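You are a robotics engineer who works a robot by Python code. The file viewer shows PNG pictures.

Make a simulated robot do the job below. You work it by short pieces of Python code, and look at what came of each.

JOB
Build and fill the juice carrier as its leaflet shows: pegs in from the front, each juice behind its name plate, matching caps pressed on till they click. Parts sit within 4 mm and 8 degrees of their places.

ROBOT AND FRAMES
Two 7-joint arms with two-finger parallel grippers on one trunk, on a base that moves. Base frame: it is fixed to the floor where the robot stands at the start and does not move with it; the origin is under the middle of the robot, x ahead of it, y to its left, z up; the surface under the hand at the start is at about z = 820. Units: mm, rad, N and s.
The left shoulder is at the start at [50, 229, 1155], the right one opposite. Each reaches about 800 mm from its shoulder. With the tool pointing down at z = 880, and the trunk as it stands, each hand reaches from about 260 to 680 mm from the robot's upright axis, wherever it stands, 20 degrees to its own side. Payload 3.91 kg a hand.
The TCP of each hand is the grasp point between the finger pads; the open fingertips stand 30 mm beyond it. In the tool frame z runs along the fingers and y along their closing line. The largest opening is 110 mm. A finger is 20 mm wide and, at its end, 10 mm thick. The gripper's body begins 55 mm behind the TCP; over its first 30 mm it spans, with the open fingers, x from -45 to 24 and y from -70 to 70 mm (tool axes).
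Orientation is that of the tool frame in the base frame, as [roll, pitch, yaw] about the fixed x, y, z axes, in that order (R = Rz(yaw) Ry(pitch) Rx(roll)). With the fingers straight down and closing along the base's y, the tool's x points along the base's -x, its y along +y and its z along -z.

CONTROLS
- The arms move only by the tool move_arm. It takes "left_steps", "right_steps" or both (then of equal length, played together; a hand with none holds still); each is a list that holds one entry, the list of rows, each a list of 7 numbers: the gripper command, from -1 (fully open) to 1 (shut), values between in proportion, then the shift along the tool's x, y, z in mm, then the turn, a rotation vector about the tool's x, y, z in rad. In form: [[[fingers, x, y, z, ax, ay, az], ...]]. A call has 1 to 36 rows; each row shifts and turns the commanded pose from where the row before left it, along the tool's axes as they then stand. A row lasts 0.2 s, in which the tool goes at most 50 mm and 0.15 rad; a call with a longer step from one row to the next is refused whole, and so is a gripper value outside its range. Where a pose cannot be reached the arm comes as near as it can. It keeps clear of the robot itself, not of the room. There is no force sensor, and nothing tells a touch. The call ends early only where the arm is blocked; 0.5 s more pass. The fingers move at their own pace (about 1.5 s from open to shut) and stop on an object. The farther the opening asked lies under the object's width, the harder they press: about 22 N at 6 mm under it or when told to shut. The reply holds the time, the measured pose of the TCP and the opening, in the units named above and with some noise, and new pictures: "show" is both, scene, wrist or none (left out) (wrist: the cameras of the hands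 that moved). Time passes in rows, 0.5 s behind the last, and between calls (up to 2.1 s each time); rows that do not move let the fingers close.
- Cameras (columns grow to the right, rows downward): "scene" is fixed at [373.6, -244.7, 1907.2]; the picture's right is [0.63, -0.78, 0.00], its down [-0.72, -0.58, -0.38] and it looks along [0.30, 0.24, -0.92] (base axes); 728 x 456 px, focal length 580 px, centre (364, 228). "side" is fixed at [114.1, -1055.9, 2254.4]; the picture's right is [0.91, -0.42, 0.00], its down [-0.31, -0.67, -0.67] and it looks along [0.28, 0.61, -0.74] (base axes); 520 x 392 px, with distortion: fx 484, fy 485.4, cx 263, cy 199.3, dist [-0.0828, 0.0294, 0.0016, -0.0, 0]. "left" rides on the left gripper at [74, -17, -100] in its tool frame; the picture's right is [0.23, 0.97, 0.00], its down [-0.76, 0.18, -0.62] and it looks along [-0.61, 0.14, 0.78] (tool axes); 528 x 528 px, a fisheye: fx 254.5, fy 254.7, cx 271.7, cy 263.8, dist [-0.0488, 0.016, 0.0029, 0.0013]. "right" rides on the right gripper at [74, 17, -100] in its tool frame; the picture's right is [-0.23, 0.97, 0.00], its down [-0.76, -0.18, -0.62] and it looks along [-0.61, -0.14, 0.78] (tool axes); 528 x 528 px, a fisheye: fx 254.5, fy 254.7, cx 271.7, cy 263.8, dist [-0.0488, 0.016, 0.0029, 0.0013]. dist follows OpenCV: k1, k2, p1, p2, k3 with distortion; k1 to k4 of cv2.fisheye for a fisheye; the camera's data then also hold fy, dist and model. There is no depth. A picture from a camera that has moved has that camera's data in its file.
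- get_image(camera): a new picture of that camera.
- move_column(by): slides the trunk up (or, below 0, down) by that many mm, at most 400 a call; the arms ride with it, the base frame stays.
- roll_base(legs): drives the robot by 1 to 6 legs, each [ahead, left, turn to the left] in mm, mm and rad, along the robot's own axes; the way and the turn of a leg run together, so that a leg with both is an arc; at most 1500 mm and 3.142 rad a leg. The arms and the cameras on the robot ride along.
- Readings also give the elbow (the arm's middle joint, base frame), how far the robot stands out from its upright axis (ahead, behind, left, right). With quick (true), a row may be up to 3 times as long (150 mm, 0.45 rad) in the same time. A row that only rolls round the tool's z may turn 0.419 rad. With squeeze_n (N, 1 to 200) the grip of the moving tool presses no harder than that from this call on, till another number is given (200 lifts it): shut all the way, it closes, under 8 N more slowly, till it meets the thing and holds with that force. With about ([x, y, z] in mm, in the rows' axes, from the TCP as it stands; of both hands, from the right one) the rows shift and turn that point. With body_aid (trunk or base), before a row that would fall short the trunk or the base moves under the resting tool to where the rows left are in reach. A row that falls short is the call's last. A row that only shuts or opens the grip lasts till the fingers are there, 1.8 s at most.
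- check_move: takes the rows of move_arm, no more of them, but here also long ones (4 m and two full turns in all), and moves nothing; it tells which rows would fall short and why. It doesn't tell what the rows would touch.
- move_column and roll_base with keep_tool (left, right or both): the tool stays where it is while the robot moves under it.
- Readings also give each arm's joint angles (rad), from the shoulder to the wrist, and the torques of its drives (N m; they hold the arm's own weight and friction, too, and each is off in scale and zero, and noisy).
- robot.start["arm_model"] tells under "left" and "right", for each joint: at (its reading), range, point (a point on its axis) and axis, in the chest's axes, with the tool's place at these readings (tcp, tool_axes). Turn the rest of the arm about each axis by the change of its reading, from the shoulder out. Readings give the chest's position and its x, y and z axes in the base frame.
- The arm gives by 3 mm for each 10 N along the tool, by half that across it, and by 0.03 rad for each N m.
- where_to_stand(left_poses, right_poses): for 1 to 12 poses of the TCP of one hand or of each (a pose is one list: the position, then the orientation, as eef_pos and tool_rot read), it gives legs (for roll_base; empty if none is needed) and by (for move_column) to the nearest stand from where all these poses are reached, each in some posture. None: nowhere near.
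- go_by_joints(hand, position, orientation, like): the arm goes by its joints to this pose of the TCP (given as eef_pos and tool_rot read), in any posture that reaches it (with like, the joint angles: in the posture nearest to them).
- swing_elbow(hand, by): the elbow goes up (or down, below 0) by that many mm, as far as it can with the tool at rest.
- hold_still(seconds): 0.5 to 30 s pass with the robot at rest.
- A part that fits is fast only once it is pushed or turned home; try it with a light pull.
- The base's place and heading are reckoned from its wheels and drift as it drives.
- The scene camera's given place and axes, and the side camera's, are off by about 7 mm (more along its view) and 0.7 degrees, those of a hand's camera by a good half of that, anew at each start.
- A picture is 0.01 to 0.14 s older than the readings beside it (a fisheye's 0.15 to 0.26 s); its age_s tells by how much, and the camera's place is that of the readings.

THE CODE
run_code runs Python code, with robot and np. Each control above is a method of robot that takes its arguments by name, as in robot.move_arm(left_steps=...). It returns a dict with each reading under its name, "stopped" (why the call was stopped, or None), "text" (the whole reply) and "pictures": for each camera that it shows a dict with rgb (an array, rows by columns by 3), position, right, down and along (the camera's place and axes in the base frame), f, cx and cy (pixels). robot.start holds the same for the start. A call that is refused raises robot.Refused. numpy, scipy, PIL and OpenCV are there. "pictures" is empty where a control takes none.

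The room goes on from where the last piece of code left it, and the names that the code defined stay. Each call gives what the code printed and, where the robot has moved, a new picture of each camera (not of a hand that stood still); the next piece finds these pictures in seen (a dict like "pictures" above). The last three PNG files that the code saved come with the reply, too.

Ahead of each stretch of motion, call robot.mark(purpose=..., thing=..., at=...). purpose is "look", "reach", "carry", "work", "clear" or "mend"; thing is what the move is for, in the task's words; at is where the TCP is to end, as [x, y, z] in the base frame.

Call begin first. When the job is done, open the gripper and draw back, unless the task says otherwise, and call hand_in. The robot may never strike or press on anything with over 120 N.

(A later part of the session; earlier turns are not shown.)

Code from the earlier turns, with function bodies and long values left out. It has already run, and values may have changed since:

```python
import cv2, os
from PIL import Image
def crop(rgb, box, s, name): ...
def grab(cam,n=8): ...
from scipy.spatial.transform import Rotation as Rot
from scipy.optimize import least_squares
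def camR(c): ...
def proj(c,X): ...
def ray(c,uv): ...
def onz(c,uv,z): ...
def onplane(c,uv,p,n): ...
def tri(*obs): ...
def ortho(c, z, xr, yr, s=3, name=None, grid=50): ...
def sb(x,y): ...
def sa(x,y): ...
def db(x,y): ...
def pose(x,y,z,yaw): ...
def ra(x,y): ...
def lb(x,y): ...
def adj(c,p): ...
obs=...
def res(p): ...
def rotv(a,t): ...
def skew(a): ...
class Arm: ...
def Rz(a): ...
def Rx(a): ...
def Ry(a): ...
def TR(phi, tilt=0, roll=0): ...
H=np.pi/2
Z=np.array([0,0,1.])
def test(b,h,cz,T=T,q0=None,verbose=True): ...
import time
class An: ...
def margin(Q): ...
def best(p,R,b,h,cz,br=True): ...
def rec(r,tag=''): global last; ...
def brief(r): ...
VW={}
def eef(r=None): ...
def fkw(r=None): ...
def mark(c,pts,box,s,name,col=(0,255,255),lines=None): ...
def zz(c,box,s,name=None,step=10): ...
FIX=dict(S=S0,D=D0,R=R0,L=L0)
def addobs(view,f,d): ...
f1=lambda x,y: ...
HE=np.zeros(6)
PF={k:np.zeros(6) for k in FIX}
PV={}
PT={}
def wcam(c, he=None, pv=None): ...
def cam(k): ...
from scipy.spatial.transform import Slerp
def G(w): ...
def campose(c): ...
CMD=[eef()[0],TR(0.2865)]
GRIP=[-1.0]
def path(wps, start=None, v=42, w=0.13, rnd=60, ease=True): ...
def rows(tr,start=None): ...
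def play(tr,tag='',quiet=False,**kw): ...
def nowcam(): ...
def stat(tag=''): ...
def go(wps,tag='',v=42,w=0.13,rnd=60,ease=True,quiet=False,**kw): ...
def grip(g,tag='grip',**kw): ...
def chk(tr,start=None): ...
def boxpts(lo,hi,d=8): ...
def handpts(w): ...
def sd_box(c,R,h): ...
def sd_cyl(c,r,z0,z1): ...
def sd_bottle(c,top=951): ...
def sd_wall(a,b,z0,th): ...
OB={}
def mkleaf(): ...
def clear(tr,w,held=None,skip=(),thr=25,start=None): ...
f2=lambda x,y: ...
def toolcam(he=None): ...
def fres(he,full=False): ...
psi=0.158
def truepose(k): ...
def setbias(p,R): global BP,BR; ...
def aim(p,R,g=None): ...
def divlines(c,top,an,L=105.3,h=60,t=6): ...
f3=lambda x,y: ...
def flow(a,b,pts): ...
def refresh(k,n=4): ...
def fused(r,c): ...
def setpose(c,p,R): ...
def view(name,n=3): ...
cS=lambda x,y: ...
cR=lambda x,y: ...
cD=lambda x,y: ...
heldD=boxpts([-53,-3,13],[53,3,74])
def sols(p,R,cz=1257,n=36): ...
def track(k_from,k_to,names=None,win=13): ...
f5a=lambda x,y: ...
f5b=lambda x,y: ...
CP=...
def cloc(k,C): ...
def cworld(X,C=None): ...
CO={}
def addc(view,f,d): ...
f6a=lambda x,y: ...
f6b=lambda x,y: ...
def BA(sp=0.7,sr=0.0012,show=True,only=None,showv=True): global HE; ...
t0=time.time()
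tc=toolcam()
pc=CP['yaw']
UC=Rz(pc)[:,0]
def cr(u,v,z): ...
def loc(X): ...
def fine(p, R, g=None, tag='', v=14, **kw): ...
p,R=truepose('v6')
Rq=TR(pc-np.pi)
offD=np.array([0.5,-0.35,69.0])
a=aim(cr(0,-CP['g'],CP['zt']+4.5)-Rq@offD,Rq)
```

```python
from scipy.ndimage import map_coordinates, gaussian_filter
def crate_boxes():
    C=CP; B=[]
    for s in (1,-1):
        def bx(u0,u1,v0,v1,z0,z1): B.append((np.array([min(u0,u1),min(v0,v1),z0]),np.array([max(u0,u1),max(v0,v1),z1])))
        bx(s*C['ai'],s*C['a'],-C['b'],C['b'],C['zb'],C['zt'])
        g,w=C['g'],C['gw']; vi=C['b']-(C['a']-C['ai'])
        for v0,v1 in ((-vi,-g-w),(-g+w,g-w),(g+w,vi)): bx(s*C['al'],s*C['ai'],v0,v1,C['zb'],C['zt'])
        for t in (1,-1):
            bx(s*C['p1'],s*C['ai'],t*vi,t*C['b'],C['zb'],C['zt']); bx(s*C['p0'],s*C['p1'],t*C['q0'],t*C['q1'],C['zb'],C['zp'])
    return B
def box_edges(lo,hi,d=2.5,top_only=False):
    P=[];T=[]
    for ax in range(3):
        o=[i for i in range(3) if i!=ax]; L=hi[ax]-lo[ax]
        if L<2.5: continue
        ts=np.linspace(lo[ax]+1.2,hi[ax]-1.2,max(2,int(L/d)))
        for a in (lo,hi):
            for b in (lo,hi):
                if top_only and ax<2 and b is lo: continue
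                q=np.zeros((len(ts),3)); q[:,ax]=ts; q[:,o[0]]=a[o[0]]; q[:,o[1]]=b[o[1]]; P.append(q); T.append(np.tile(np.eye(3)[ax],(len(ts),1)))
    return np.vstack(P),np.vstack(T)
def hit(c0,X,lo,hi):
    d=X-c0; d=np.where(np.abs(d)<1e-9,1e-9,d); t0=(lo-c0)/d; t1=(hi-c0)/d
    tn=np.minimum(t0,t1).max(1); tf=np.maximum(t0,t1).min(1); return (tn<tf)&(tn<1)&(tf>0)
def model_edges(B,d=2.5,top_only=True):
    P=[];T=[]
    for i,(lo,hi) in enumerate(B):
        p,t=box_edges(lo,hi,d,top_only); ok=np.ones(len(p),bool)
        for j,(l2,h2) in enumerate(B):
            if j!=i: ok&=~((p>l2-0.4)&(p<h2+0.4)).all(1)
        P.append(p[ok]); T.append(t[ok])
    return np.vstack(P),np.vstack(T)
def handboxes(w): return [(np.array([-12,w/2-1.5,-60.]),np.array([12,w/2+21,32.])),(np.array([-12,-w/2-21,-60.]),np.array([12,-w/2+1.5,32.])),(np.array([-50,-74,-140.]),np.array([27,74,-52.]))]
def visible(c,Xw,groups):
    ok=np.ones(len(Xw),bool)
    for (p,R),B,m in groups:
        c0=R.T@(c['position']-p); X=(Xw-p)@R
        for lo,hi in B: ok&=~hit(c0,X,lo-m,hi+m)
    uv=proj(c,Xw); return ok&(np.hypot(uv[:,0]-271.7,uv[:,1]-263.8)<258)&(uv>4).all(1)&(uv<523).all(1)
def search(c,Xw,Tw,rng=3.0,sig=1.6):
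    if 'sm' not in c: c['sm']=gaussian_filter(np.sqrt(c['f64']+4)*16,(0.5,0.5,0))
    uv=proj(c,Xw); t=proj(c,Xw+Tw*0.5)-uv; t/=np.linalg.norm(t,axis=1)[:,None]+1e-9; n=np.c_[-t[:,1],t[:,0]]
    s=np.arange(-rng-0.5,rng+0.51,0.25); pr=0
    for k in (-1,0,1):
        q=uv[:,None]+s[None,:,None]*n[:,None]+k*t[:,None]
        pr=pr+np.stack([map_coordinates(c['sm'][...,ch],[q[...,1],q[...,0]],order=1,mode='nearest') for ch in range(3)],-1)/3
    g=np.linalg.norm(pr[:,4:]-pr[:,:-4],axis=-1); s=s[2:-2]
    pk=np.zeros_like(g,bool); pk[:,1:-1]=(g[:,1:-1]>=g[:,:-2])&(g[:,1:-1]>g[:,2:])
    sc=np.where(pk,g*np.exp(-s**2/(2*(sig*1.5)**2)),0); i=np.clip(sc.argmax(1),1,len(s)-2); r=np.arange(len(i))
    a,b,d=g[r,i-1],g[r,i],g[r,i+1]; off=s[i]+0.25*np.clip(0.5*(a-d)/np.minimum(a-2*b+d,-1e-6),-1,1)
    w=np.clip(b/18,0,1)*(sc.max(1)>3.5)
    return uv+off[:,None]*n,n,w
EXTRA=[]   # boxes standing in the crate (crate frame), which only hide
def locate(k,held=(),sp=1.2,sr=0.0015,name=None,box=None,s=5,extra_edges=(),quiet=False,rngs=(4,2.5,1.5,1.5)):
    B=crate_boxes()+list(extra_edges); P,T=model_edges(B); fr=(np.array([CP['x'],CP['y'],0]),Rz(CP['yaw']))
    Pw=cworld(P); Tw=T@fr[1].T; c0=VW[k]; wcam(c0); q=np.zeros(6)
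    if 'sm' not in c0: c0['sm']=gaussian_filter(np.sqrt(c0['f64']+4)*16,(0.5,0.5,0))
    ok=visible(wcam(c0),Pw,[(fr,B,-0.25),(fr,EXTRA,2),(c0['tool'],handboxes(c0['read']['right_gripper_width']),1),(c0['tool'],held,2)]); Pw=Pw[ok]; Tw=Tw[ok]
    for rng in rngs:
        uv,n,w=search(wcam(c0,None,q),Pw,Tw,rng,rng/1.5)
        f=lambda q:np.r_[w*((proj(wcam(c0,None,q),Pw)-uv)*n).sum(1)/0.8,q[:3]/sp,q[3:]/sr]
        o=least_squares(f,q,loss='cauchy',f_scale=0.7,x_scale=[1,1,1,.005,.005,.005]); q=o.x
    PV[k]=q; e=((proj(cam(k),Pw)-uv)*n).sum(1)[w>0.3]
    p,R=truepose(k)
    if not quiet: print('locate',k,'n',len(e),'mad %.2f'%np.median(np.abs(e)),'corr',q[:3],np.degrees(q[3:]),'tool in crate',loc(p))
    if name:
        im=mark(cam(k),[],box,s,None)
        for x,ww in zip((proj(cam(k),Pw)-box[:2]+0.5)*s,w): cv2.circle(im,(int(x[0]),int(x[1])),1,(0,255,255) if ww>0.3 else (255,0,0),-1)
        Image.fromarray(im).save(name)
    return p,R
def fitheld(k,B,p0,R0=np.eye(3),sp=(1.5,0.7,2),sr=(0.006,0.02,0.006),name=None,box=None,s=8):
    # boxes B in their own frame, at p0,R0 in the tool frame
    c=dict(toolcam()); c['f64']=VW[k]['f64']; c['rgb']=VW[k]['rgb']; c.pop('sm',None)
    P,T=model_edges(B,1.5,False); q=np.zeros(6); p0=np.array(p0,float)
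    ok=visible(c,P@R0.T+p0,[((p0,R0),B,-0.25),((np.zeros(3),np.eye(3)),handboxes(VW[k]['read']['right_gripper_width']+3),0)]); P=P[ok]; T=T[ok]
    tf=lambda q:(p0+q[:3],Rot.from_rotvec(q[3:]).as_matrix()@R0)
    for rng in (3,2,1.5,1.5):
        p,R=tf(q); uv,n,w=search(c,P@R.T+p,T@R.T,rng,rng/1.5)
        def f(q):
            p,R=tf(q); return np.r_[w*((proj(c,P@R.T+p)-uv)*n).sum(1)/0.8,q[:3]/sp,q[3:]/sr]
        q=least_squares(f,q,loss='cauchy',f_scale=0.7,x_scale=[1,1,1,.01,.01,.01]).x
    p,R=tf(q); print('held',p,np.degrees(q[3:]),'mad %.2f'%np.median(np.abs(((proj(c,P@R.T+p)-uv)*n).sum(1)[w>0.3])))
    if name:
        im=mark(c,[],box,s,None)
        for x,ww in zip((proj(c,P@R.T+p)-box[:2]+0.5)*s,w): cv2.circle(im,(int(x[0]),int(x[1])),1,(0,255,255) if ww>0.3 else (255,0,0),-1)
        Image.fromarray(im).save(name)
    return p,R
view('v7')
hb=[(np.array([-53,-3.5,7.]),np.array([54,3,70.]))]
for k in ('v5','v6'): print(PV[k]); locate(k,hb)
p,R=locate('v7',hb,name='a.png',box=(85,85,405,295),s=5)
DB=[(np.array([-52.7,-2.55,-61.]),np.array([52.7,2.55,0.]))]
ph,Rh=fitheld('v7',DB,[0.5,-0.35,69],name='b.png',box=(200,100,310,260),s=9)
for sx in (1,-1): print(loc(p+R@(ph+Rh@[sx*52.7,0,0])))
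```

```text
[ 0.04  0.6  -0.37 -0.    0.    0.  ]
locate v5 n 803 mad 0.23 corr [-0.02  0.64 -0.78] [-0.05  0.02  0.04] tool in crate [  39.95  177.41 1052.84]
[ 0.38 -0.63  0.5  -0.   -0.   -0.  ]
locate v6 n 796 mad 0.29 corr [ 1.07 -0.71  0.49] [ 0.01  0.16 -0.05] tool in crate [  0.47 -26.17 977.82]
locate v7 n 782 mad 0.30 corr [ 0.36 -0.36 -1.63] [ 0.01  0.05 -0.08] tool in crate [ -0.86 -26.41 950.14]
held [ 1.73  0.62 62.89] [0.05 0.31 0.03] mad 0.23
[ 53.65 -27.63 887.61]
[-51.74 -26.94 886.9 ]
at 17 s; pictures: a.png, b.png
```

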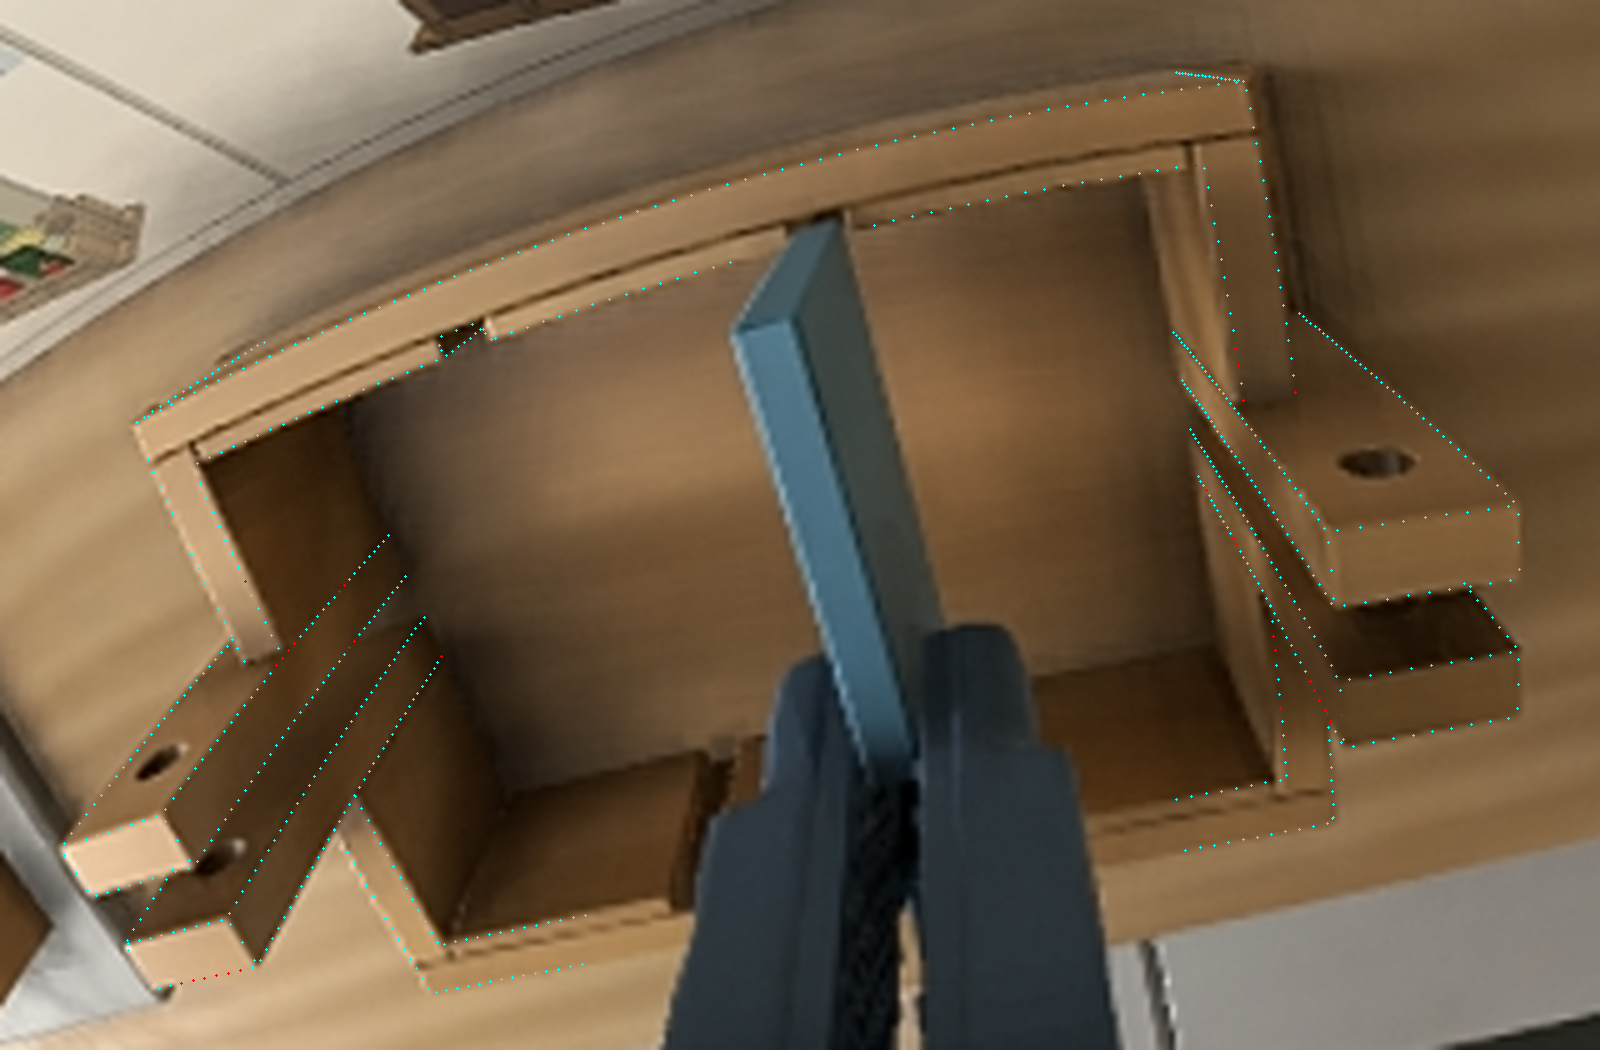

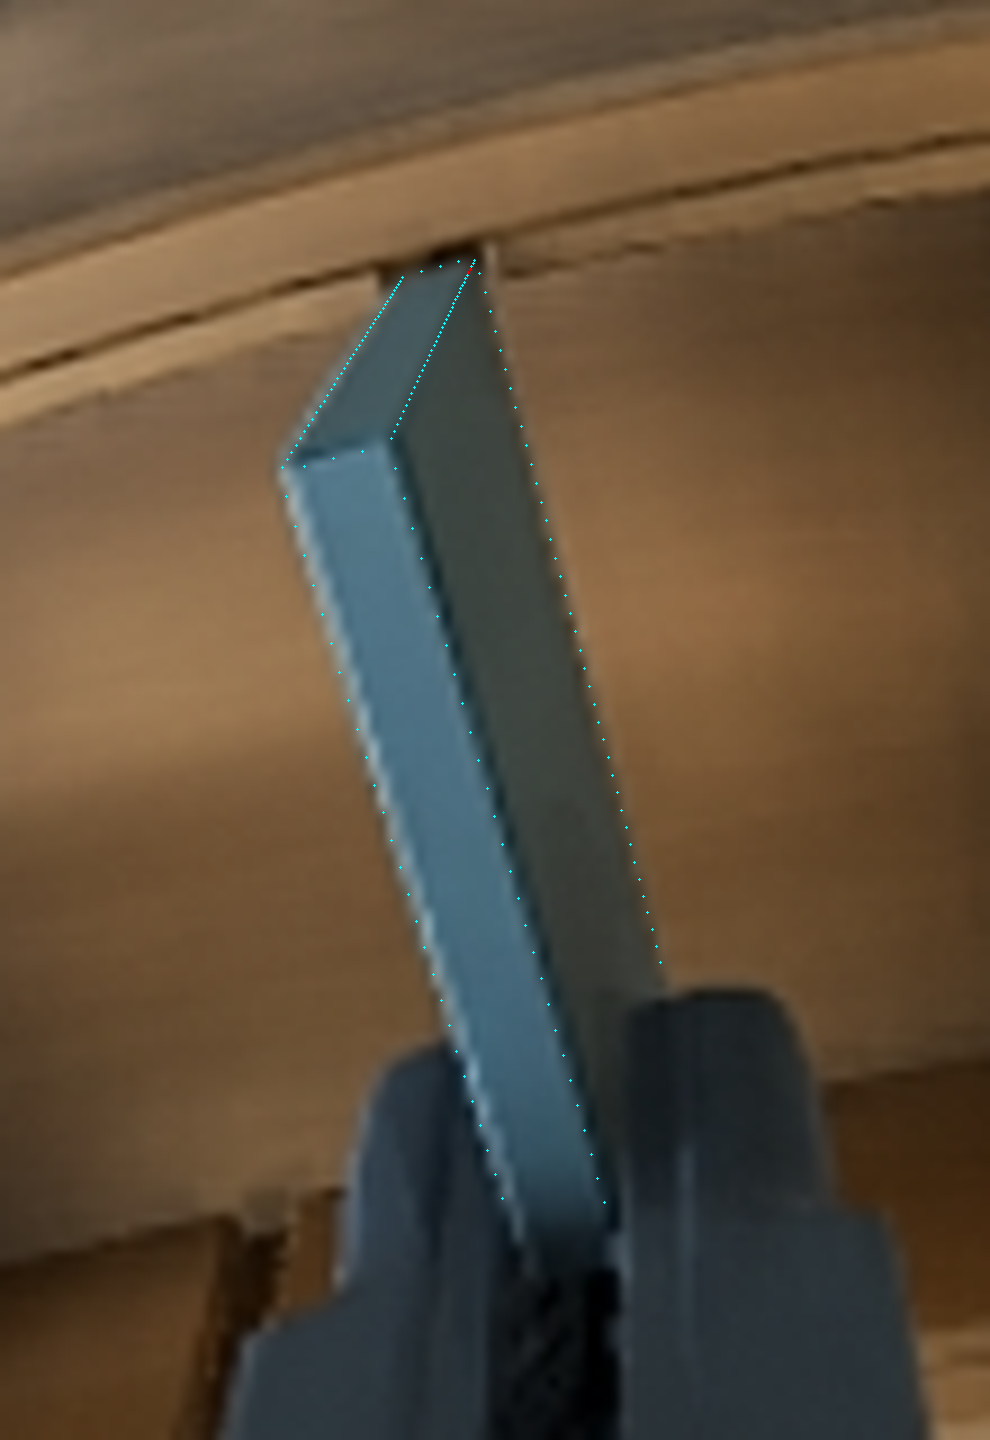

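```python
p4,R4=truepose('v4'); print([R4.T@(PT[k]-p4) for k in ('d1L','d1nL','d1nR','d1R')])
for h in (62,63.5,65):
    DB=[(np.array([-52.7,-2.75,-h]),np.array([52.7,2.75,0.]))]
    for k in ('v6','v7'):
        ph,Rh=fitheld(k,DB,[0.5,-0.35,8+h],sp=(3,2,10))
    print(h,'top z',ph[2]-h,[loc(p+R@(ph+Rh@[sx*52.7,0,0])) for sx in (1,-1)])
```

```text
[array([53.19,  0.23,  8.44]), array([6.07, 0.02, 6.64]), array([-4.32,  0.05,  7.59]), array([-52.28,   0.11,   7.47])]
held [ 0.57 -0.41 71.71] [-0.27  0.56  0.  ] mad 0.24
held [ 0.74 -0.31 70.62] [-0.18  0.53  0.01] mad 0.23
62 top z 8.622636449738621 [array([ 52.67, -26.7 , 880.08]), array([-52.72, -26.06, 878.96])]
held [ 0.43 -0.56 73.24] [-0.14  0.45 -0.01] mad 0.23
held [ 0.58 -0.46 72.21] [-0.06  0.41 -0.01] mad 0.22
63.5 top z 8.714001402373754 [array([ 52.52, -26.55, 878.38]), array([-52.87, -25.93, 877.47])]
held [ 0.29 -0.73 74.94] [-0.03  0.36 -0.01] mad 0.25
held [ 0.4  -0.64 73.99] [ 0.05  0.31 -0.  ] mad 0.24
65 top z 8.994688902801983 [array([ 52.34, -26.37, 876.5 ]), array([-53.06, -25.75, 875.79])]
at 17 s; pictures: none, as the robot has not moved
```

```python
DB=[(np.array([-52.7,-2.75,-63.]),np.array([52.7,2.75,0.]))]
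robot.mark(purpose='work',thing='first divider',at=[float(x) for x in cr(0,-26,900)])
fine(CMD[0]-10*Z,CMD[1],tag='enter',v=6)
view('v8'); p,R=locate('v8',hb); ph,Rh=fitheld('v8',DB,[0.5,-0.35,71.5],sp=(3,2,10))
print([loc(p+R@(ph+Rh@[sx*52.7,0,0])) for sx in (1,-1)])
```

```text
enter t=17.8 cmd [ 609.31 -246.23  942.56] read-cmd [0.49 1.73 0.74] [-0.13  0.06 -0.2 ] cam-cmd [-0.92  0.67  0.22] [-0.19  0.13 -0.24] w 5.3
    q [ 1.39  1.76 -1.82  1.54 -1.52  1.14 -0.07] tau [ 2.64  2.03  5.31 -0.62  0.18 -0.11 -0.02] elbow [335.3, -239.4, 1253.4] chest z 1252.7
locate v8 n 787 mad 0.30 corr [-0.57 -0.47 -1.51] [ 0.12  0.01 -0.12] tool in crate [ -0.85 -26.5  941.2 ]
held [ 0.71 -0.37 71.11] [-0.05  0.48  0.01] mad 0.24
[array([ 52.65, -26.64, 870.6 ]), array([-52.74, -25.92, 869.58])]
at 18 s; pictures: scene, right, side
```

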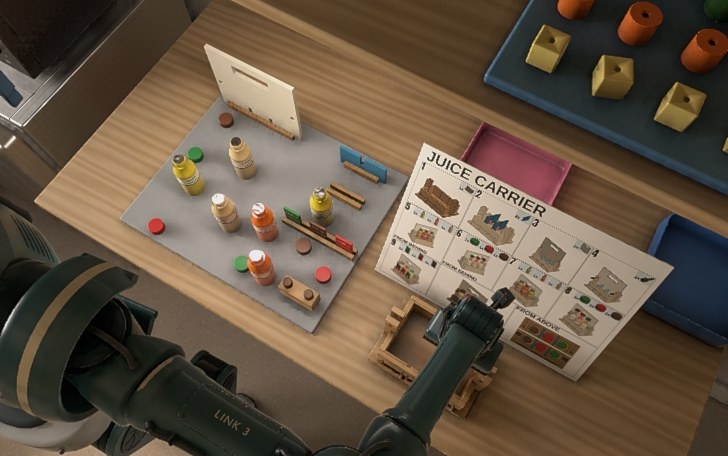

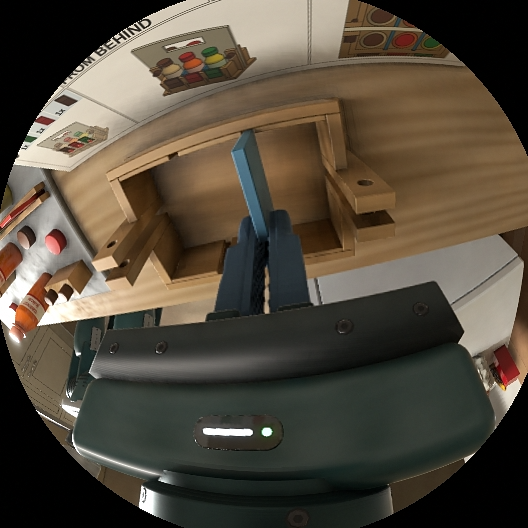

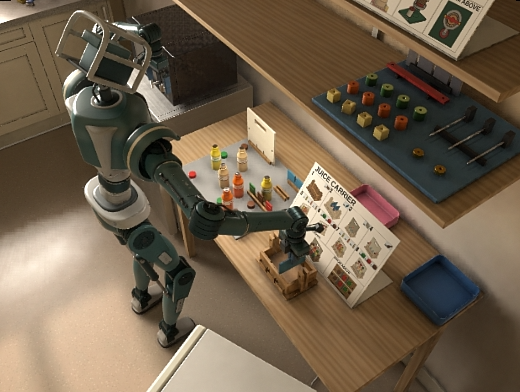

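```python
fine(CMD[0]-45.5*Z,CMD[1],tag='home',v=12)
view('v9'); p,R=locate('v9',hb); ph,Rh=fitheld('v9',DB,[0.5,-0.35,71.5],sp=(3,2,10))
print([loc(p+R@(ph+Rh@[sx*52.7,0,0])) for sx in (1,-1)])
zz(VW['v9'],(60,60,440,320),4,'a.png');
```

```text
home t=19.1 cmd [ 609.31 -246.23  897.06] read-cmd [-0.51  1.53  1.64] [-0.33  0.27 -0.09] cam-cmd [-0.43  1.57  0.61] [-0.17  0.2  -0.21] w 5.3
    q [ 1.32  1.69 -1.91  1.47 -1.48  0.99 -0.08] tau [ 2.51  2.85  4.1  -0.36  0.13 -0.21  0.05] elbow [359.3, -231.9, 1255.3] chest z 1252.1
locate v9 n 600 mad 0.30 corr [ 0.13 -0.82 -1.26] [ 0.06  0.11 -0.09] tool in crate [ -0.43 -26.4  896.88]
held [-0.37  0.08 67.56] [ 0.09 -1.15 -0.17] mad 0.16
[array([ 51.7 , -26.86, 828.11]), array([-53.67, -26.61, 830.53])]
at 19 s; pictures: scene, right, side, a.png
```

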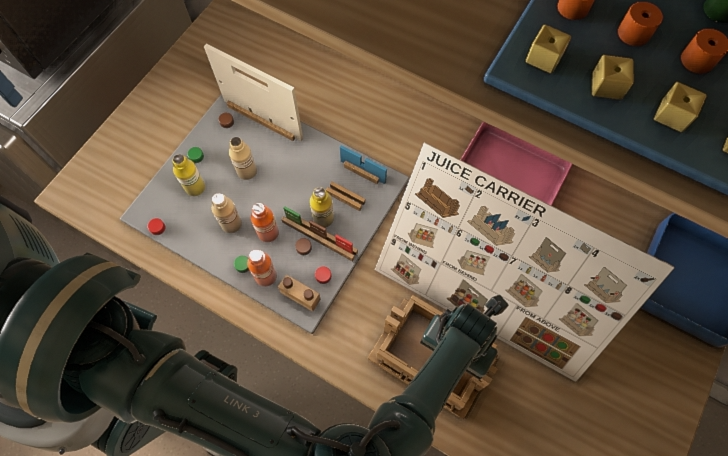

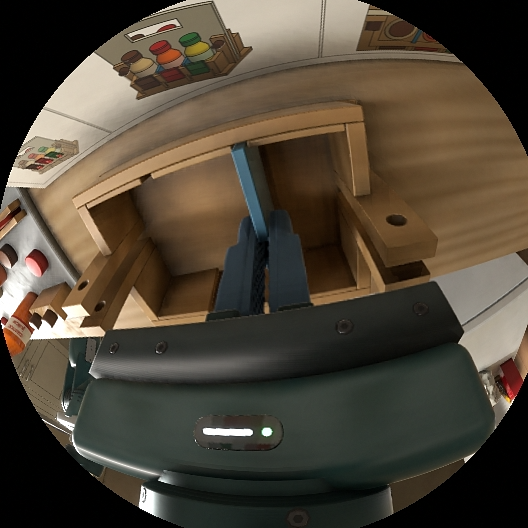

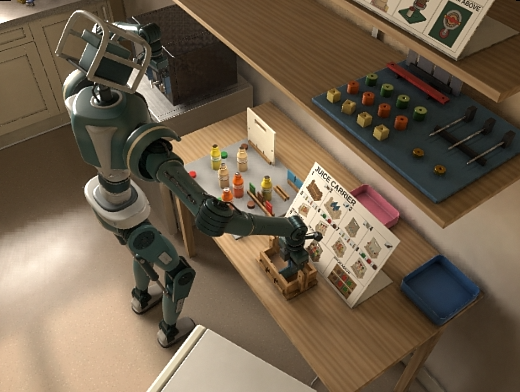

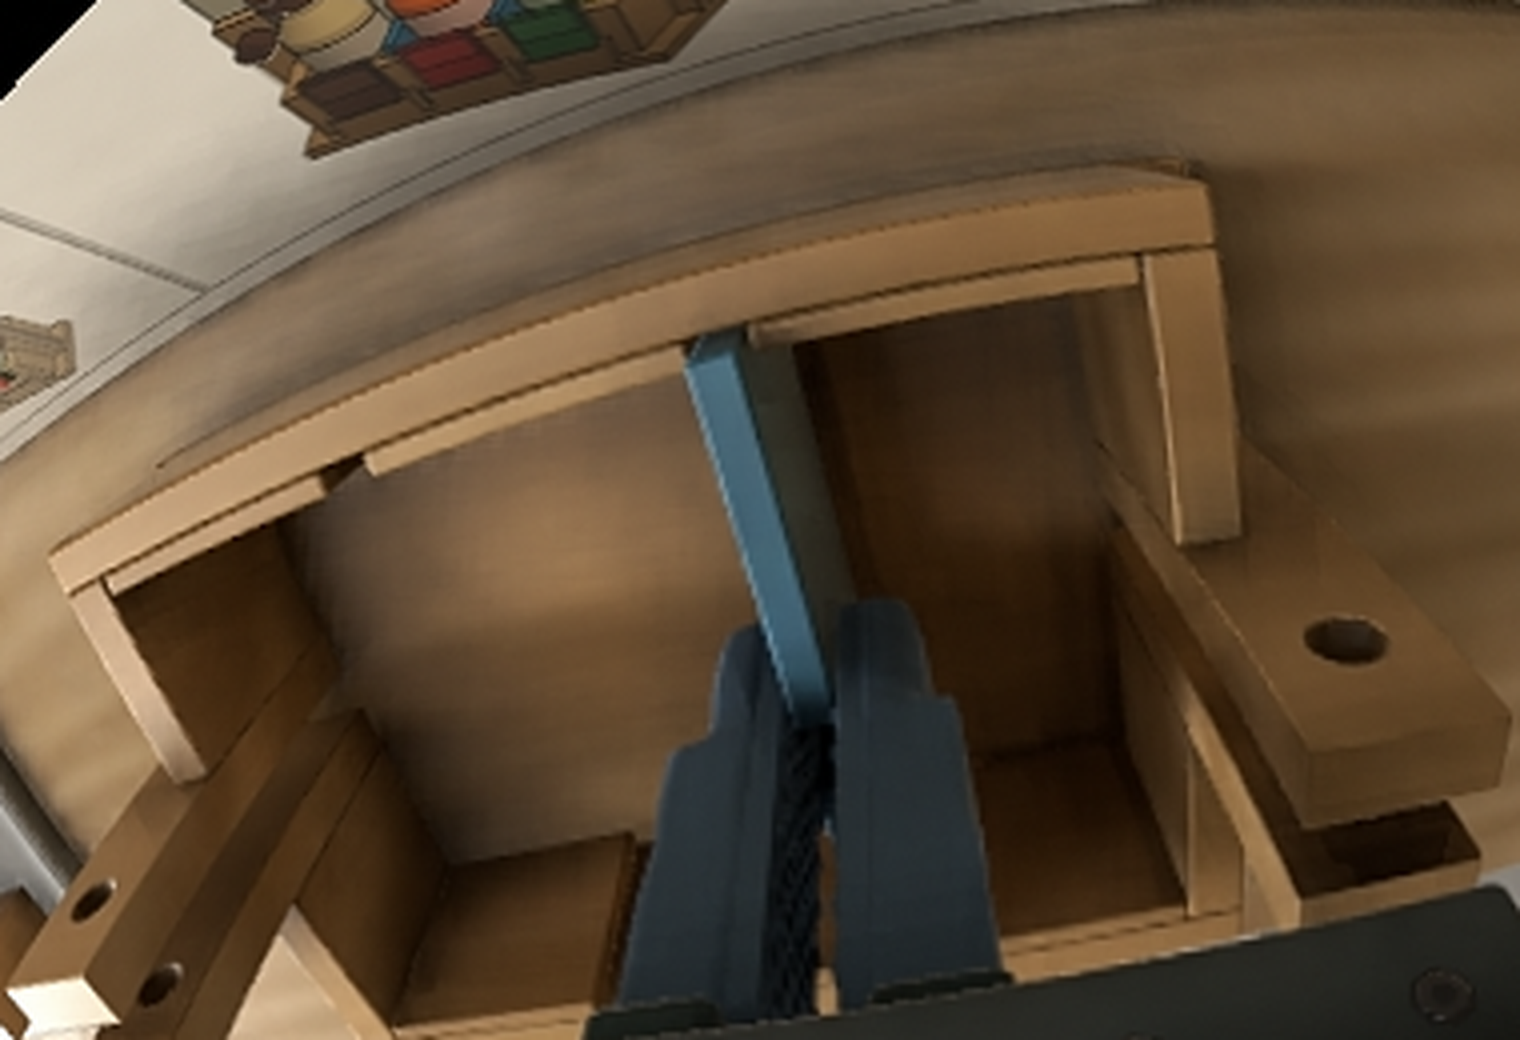

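```python
print('slip px',flow(VW['v8'],VW['v9'],np.array([f6b(52,535),f6b(143,508)])))
fine(CMD[0]-4*Z,CMD[1],tag='press',v=4)
view('v10'); p,R=locate('v10',hb)
print('slip px',flow(VW['v9'],VW['v10'],np.array([f6b(52,535),f6b(143,508)])))
```

```text
slip px [[-1.84 35.83]
 [-0.95 -0.06]]
press t=19.8 cmd [ 609.31 -246.23  893.06] read-cmd [-0.41  1.63  5.64] [-0.37  0.15 -0.32] cam-cmd [-0.44  1.7   4.53] [-0.23  0.14 -0.24] w 5.3
    q [ 1.32  1.68 -1.91  1.47 -1.48  0.99 -0.08] tau [ 1.44  1.82  2.38 -0.13  0.26 -0.34  0.01] elbow [358.0, -233.8, 1248.0] chest z 1252.1
locate v10 n 593 mad 0.31 corr [ 0.19 -0.41 -1.93] [ 0.01  0.17 -0.05] tool in crate [ -0.26 -26.08 896.13]
slip px [[0.2  0.31]
 [0.21 0.19]]
at 20 s; pictures: scene, side
```

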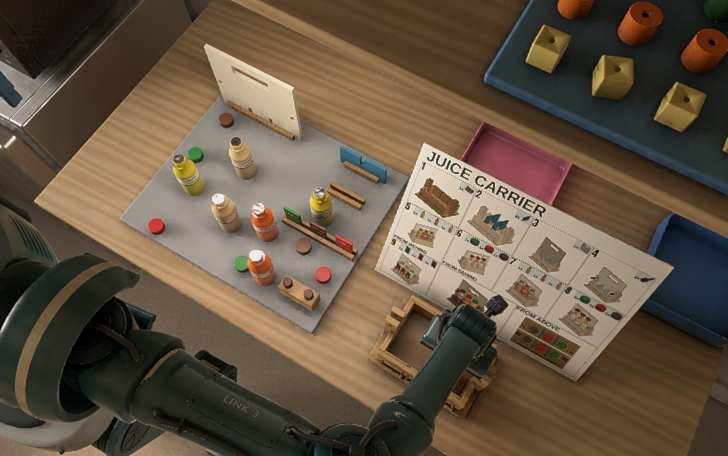

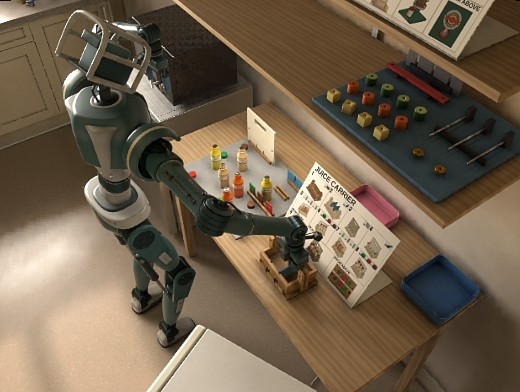

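```python
d2=(PT['d2L']+PT['d2R'])/2; a2=PT['d2L']-PT['d2R']; an2=np.arctan2(-a2[0],a2[1]); print(d2,an2)
OB['d2']=sd_wall(PT['d2L'],PT['d2R'],825,6)
OB['crate']=sd_box(cr(0,0,850),Rz(pc),np.array([62,87,29])); OB.pop('posts')
OB['postL']=sd_box(cr(0,88,875),Rz(pc),np.array([15,12,50])); OB['postR']=sd_box(cr(0,-88,875),Rz(pc),np.array([15,12,50]))
BP=np.array([-0.6,0.9,-0.8]); BR=np.eye(3)
Rp=TR(psi-H)
wps=[(CMD[0]+125*Z,CMD[1]),([660,0,1035],TR(psi-H-0.6)),aim([d2[0],d2[1],1020],Rp),aim([d2[0],d2[1],898],Rp)]
def taper(tr):
    # end gently, so that the arm is at rest for the picture
    (p0,R0,g0),(p1,R1,g1)=(tr[-2] if len(tr)>1 else (CMD[0],CMD[1],GRIP[0])),tr[-1]
    sl=Slerp([0,1],Rot.from_matrix(np.array([R0,R1])))
    return tr[:-1]+[(p0+(p1-p0)*t,sl(t).as_matrix(),g1) for t in (0.75,0.97,1.0)]
GRIP_=GRIP[0]; GRIP[0]=G(24); tr=taper(path(wps,rnd=55)); GRIP[0]=GRIP_
clear(tr,24,thr=35); chk(tr)
```

```text
[815.38 119.96 889.24] 0.1510130710838923
rows 22 near: {'fing/crate': (-4.7, 0), 'fing/postR': (20.4, 0), 'body/postR': (34.4, 0), 'body/leaflet': (20.8, 13), 'up/leaflet': (32.2, 13), 'fing/d2': (8.5, 21)}
check: every row is in reach
at 20 s; pictures: scene, side
```

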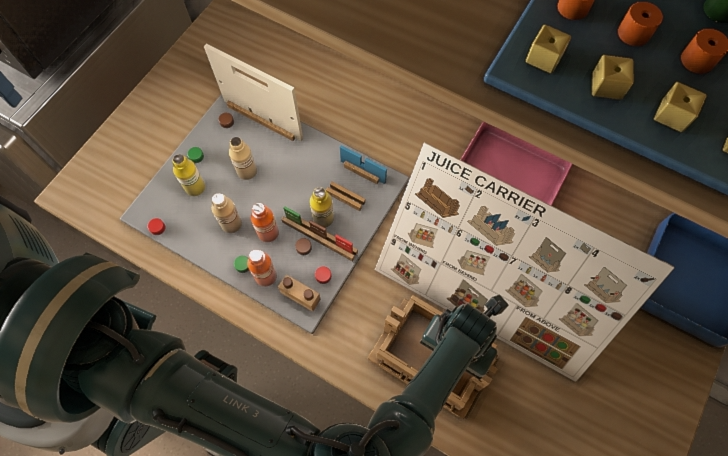

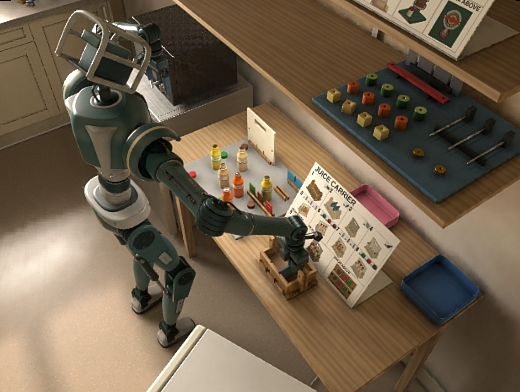

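```python
def mk(purpose,thing,at): robot.mark(purpose=purpose,thing=thing,at=[round(float(x),1) for x in at])
def release(w,rise,tag='release',back=0.0,dirn=None):
    d=-CMD[1][:,2] if dirn is None else np.array(dirn,float)
    p=CMD[0]+d*back; tr=[(p,CMD[1],GRIP[0])] if back else []
    tr+=[(p,CMD[1],G(w))]; n=int(np.ceil(rise/28))
    ts=np.cumsum(np.r_[0.5,np.ones(n)]); ts/=ts[-1]
    return play(tr+[(p+d*rise*t,CMD[1],G(w)) for t in ts],tag,quiet=True)
mk('clear','first divider',CMD[0]+60*Z)
release(24,55,back=3.5)
mk('reach','second divider',[d2[0],d2[1],898])
wps=[(np.r_[CMD[0][:2],1025],CMD[1]),([655,45,1040],TR(psi-H-0.5)),aim([d2[0],d2[1],1020],Rp),aim([d2[0],d2[1],898],Rp)]
tr=taper(path(wps,rnd=55)); clear(tr,24,thr=35)
play(tr,'at d2')
```

```text
rows 21 near: {'fing/postR': (27.6, 0), 'fing/d2': (8.5, 20)}
at d2 t=26.3 cmd [815.98 119.06 898.8 ] read-cmd [-0.68  1.94 -0.5 ] [ 0.13 -0.07 -0.22] cam-cmd [-0.81  0.74 -0.11] [ 0.16  0.02 -0.17] w 24.5
    q [ 1.28  0.67 -1.62  0.98 -1.64  1.26 -1.11] tau [16.49  1.71  4.59  0.49  0.2  -0.03  0.02] elbow [569.8, -28.3, 1183.4] chest z 1254.6
at 26 s; pictures: scene, right, side
```

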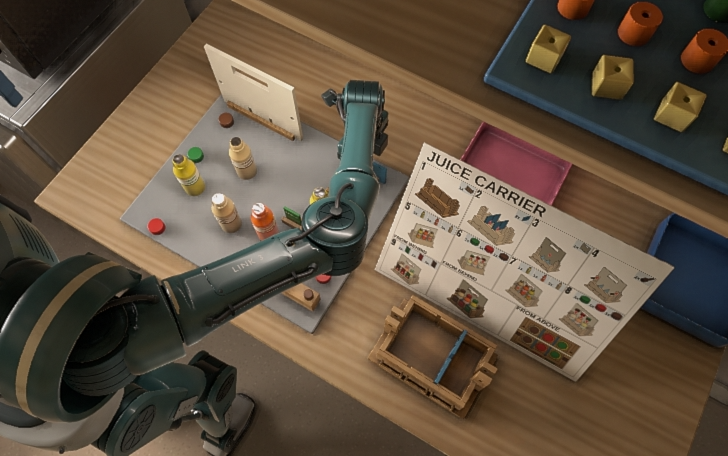

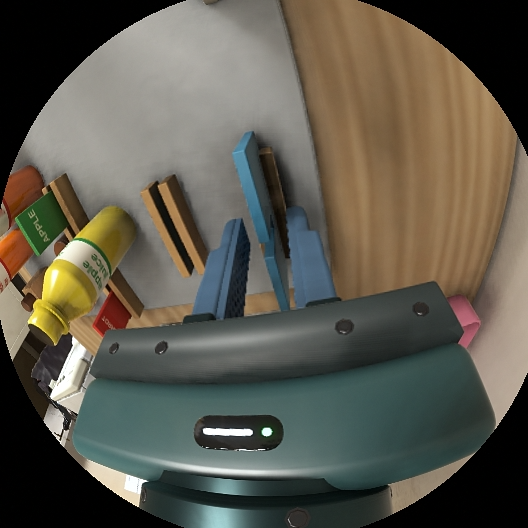

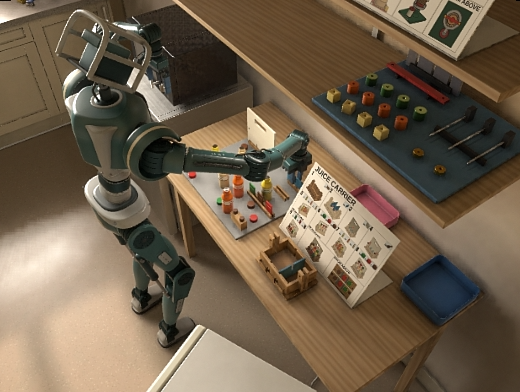

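```python
view('v11')
DB=[(np.array([-52.7,-2.6,-60.]),np.array([52.7,2.6,0.]))]
ph,Rh=fitheld('v11',DB,[0,0,69],sp=(3,2,2),name='a.png',box=(200,100,320,320),s=6)
ph1,Rh1=fitheld('v7',DB,[0.5,-0.35,68],sp=(3,2,1))
ph1,Rh1=fitheld('v4',DB,[0.5,-0.35,68],sp=(3,2,1))
```

```text
held [-0.31  0.06 62.73] [ 0.7  -0.68 -0.13] mad 0.16
held [ 1.59  0.49 63.66] [-0.11  0.47  0.04] mad 0.24
held [ 0.4  -1.03 67.2 ] [ 0.97 -0.27  0.03] mad 0.18
at 26 s; pictures: a.png
```

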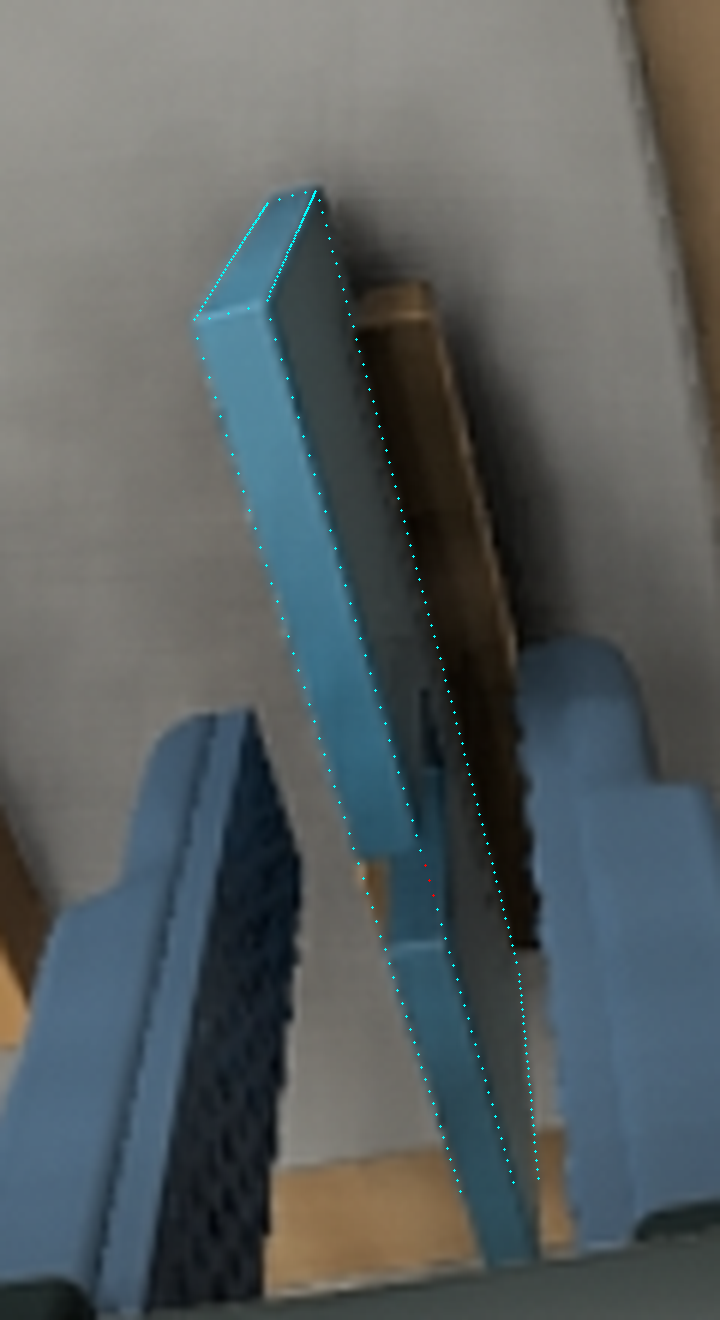

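```python
grip(1.0); OB.pop('d2')
mk('carry','second divider',cr(0,CP['g'],897))
BP=np.array([-1.2,0.7,-1.8])
wps=[(np.r_[CMD[0][:2],1050],CMD[1]),([650,50,1058],TR(psi-H-0.55)),([610,-80,1050],TR(pc-np.pi+0.2)),aim(cr(0,CP['g'],1030),Rq),aim(cr(-0.6,CP['g']-0.2,CP['zt']+69+7),Rq)]
tr=taper(path(wps,rnd=55)); clear(tr,6,heldD,thr=30); 
play(tr,'above groove 2')
```

```text
grip t=27.0 cmd [815.98 119.06 898.8 ] read-cmd [-0.78  1.84 -0.6 ] [ 0.13 -0.07 -0.22] cam-cmd [-0.82  0.74 -0.21] [ 0.16  0.03 -0.16] w 5.1
    q [ 1.28  0.67 -1.62  0.98 -1.64  1.26 -1.11] tau [16.96  1.31  4.67  0.12  0.21 -0.03  0.  ] elbow [573.1, -29.5, 1181.0] chest z 1254.6
rows 23 near: {'held/table': (10.9, 0), 'held/crate': (3.4, 22)}
above groove 2 t=32.2 cmd [ 603.64 -193.78  956.45] read-cmd [-0.14  1.28 -0.45] [-0.13  0.27  0.2 ] cam-cmd [-0.8   2.37 -0.28] [-0.06  0.28  0.15] w 5.1
    q [ 1.4   1.78 -1.78  1.73 -1.6   1.2   0.11] tau [ 3.4   2.43  5.67  0.01  0.2   0.03 -0.01] elbow [328.4, -238.2, 1256.6] chest z 1252.8
at 32 s; pictures: scene, right, side
```

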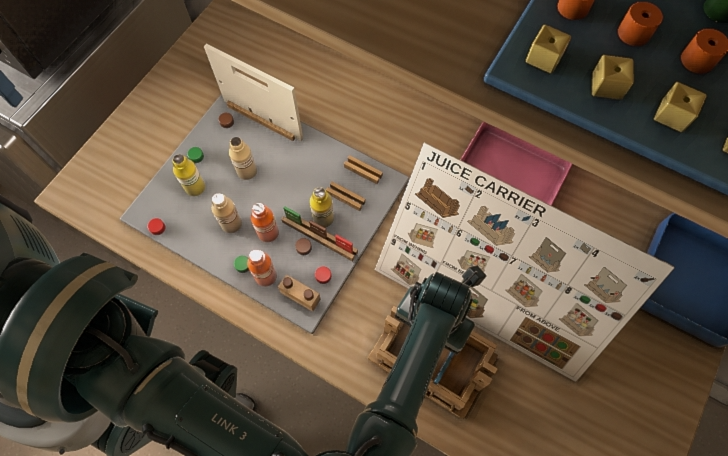

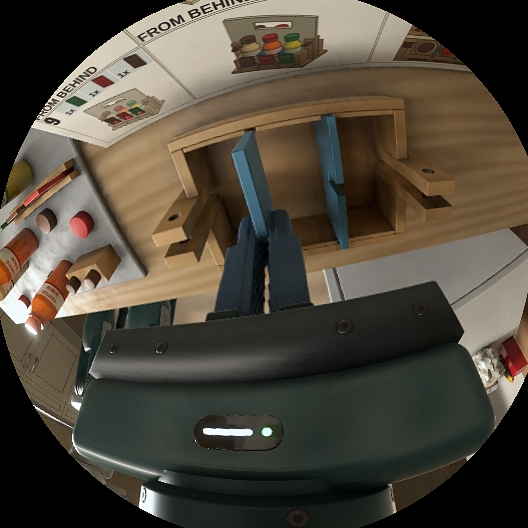

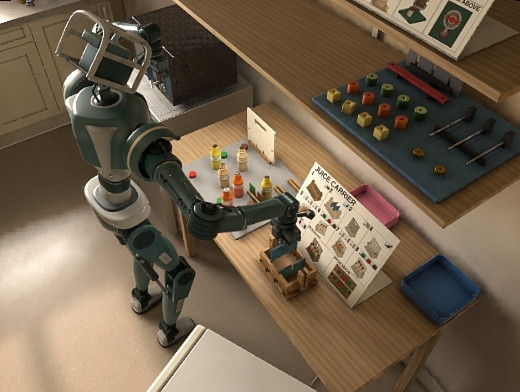

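```python
EXTRA[:]=[(np.array([-53,-29.5,828.]),np.array([53,-23,889.]))]
DB=[(np.array([-52.7,-2.7,-60.]),np.array([52.7,2.7,0.]))]
view('v12'); p,R=locate('v12',hb,name='a.png',box=(130,80,470,290),s=4.6)
ph,Rh=fitheld('v12',DB,[0.5,-0.35,68.5],sp=(3,2,0.3),name='b.png',box=(200,100,310,260),s=8)
print([loc(p+R@(ph+Rh@[sx*52.7,0,0])) for sx in (1,-1)])
p7,R7=truepose('v7'); ph7,Rh7=fitheld('v7',DB,[0.5,-0.35,68.5],sp=(3,2,0.3)); print([loc(p7+R7@(ph7+Rh7@[sx*52.7,0,0])) for sx in (1,-1)])
```

```text
locate v12 n 706 mad 0.25 corr [ 0.18 -0.42 -2.29] [-0.04 -0.   -0.03] tool in crate [  0.6   26.28 953.5 ]
held [ 0.34 -0.06 68.38] [-0.39  0.45  0.07] mad 0.16
[array([ 53.26,  26.28, 885.24]), array([-52.14,  26.15, 885.01])]
held [ 1.05 -0.06 68.47] [-0.38  0.8   0.05] mad 0.25
[array([ 52.97, -26.98, 882.48]), array([-52.41, -26.27, 880.86])]
at 32 s; pictures: a.png, b.png
```

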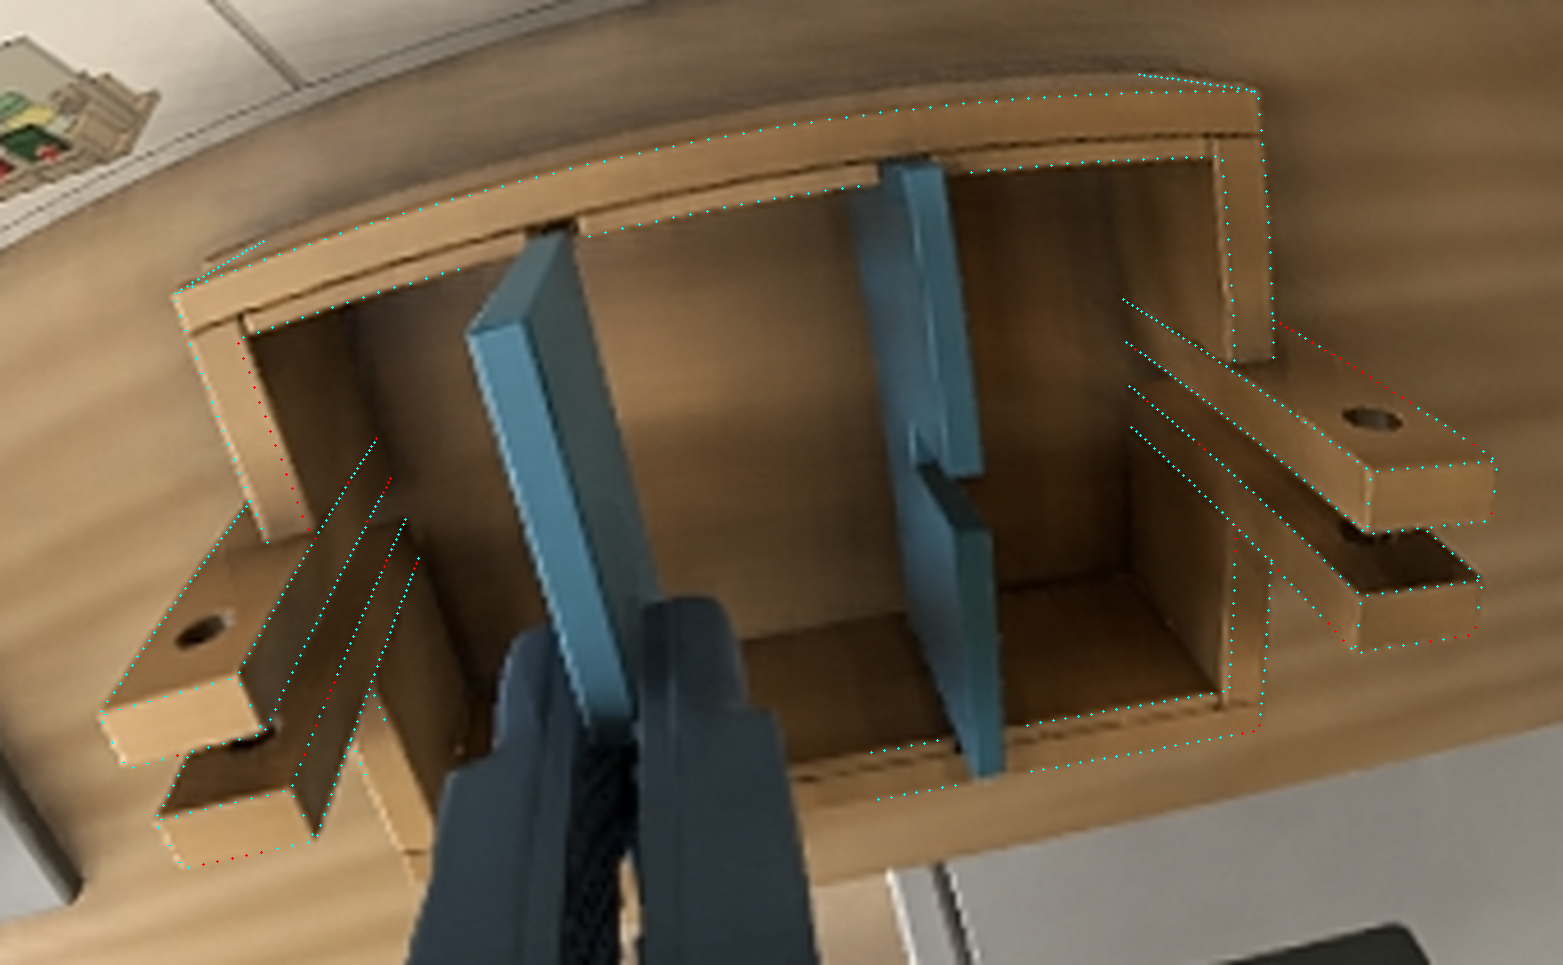

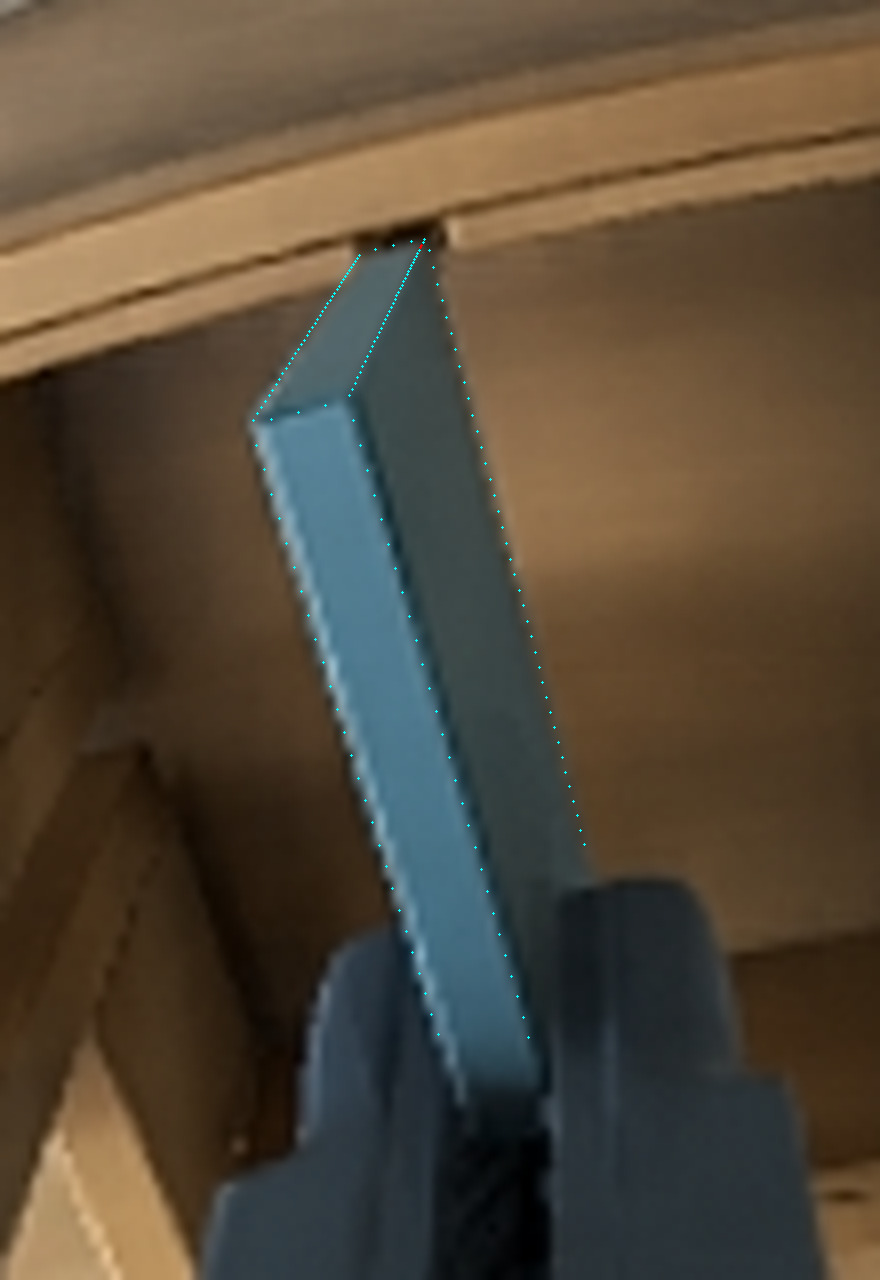

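```python
def dev(): 
    p,R=fused(last,nowcam()); return p-CMD[0]
mk('work','second divider',cr(0,CP['g'],897))
d0=dev()
fine(CMD[0]-0.5*UC-15*Z,CMD[1],tag='enter',v=6)
dd=dev()-d0; print('change of deviation',dd)
if dd[2]<2.0:
    fine(np.r_[CMD[0][:2],893.5],CMD[1],tag='home',v=12); print(dev()-d0)
```

```text
enter t=33.2 cmd [ 603.14 -193.84  941.45] read-cmd [-0.54  0.44 -0.75] [-0.13  0.27  0.2 ] cam-cmd [-0.14  1.9  -1.22] [-0.22  0.19  0.11] w 5.1
    q [ 1.38  1.76 -1.81  1.71 -1.6   1.15  0.12] tau [2.59 2.   5.11 0.15 0.14 0.07 0.03] elbow [335.3, -239.5, 1257.2] chest z 1252.8
change of deviation [ 0.11 -0.47 -0.53]
home t=34.5 cmd [ 603.14 -193.84  893.5 ] read-cmd [-0.34  1.54  4.6 ] [-0.3   0.25 -0.03] cam-cmd [0.52 2.29 4.06] [-0.22  0.22  0.04] w 5.1
    q [ 1.31  1.69 -1.89  1.65 -1.59  0.99  0.12] tau [ 0.    0.42  2.3   0.55  0.48 -0.33  0.03] elbow [355.5, -229.9, 1254.9] chest z 1252.4
[0.45 0.17 4.76]
at 35 s; pictures: scene, right, side
```

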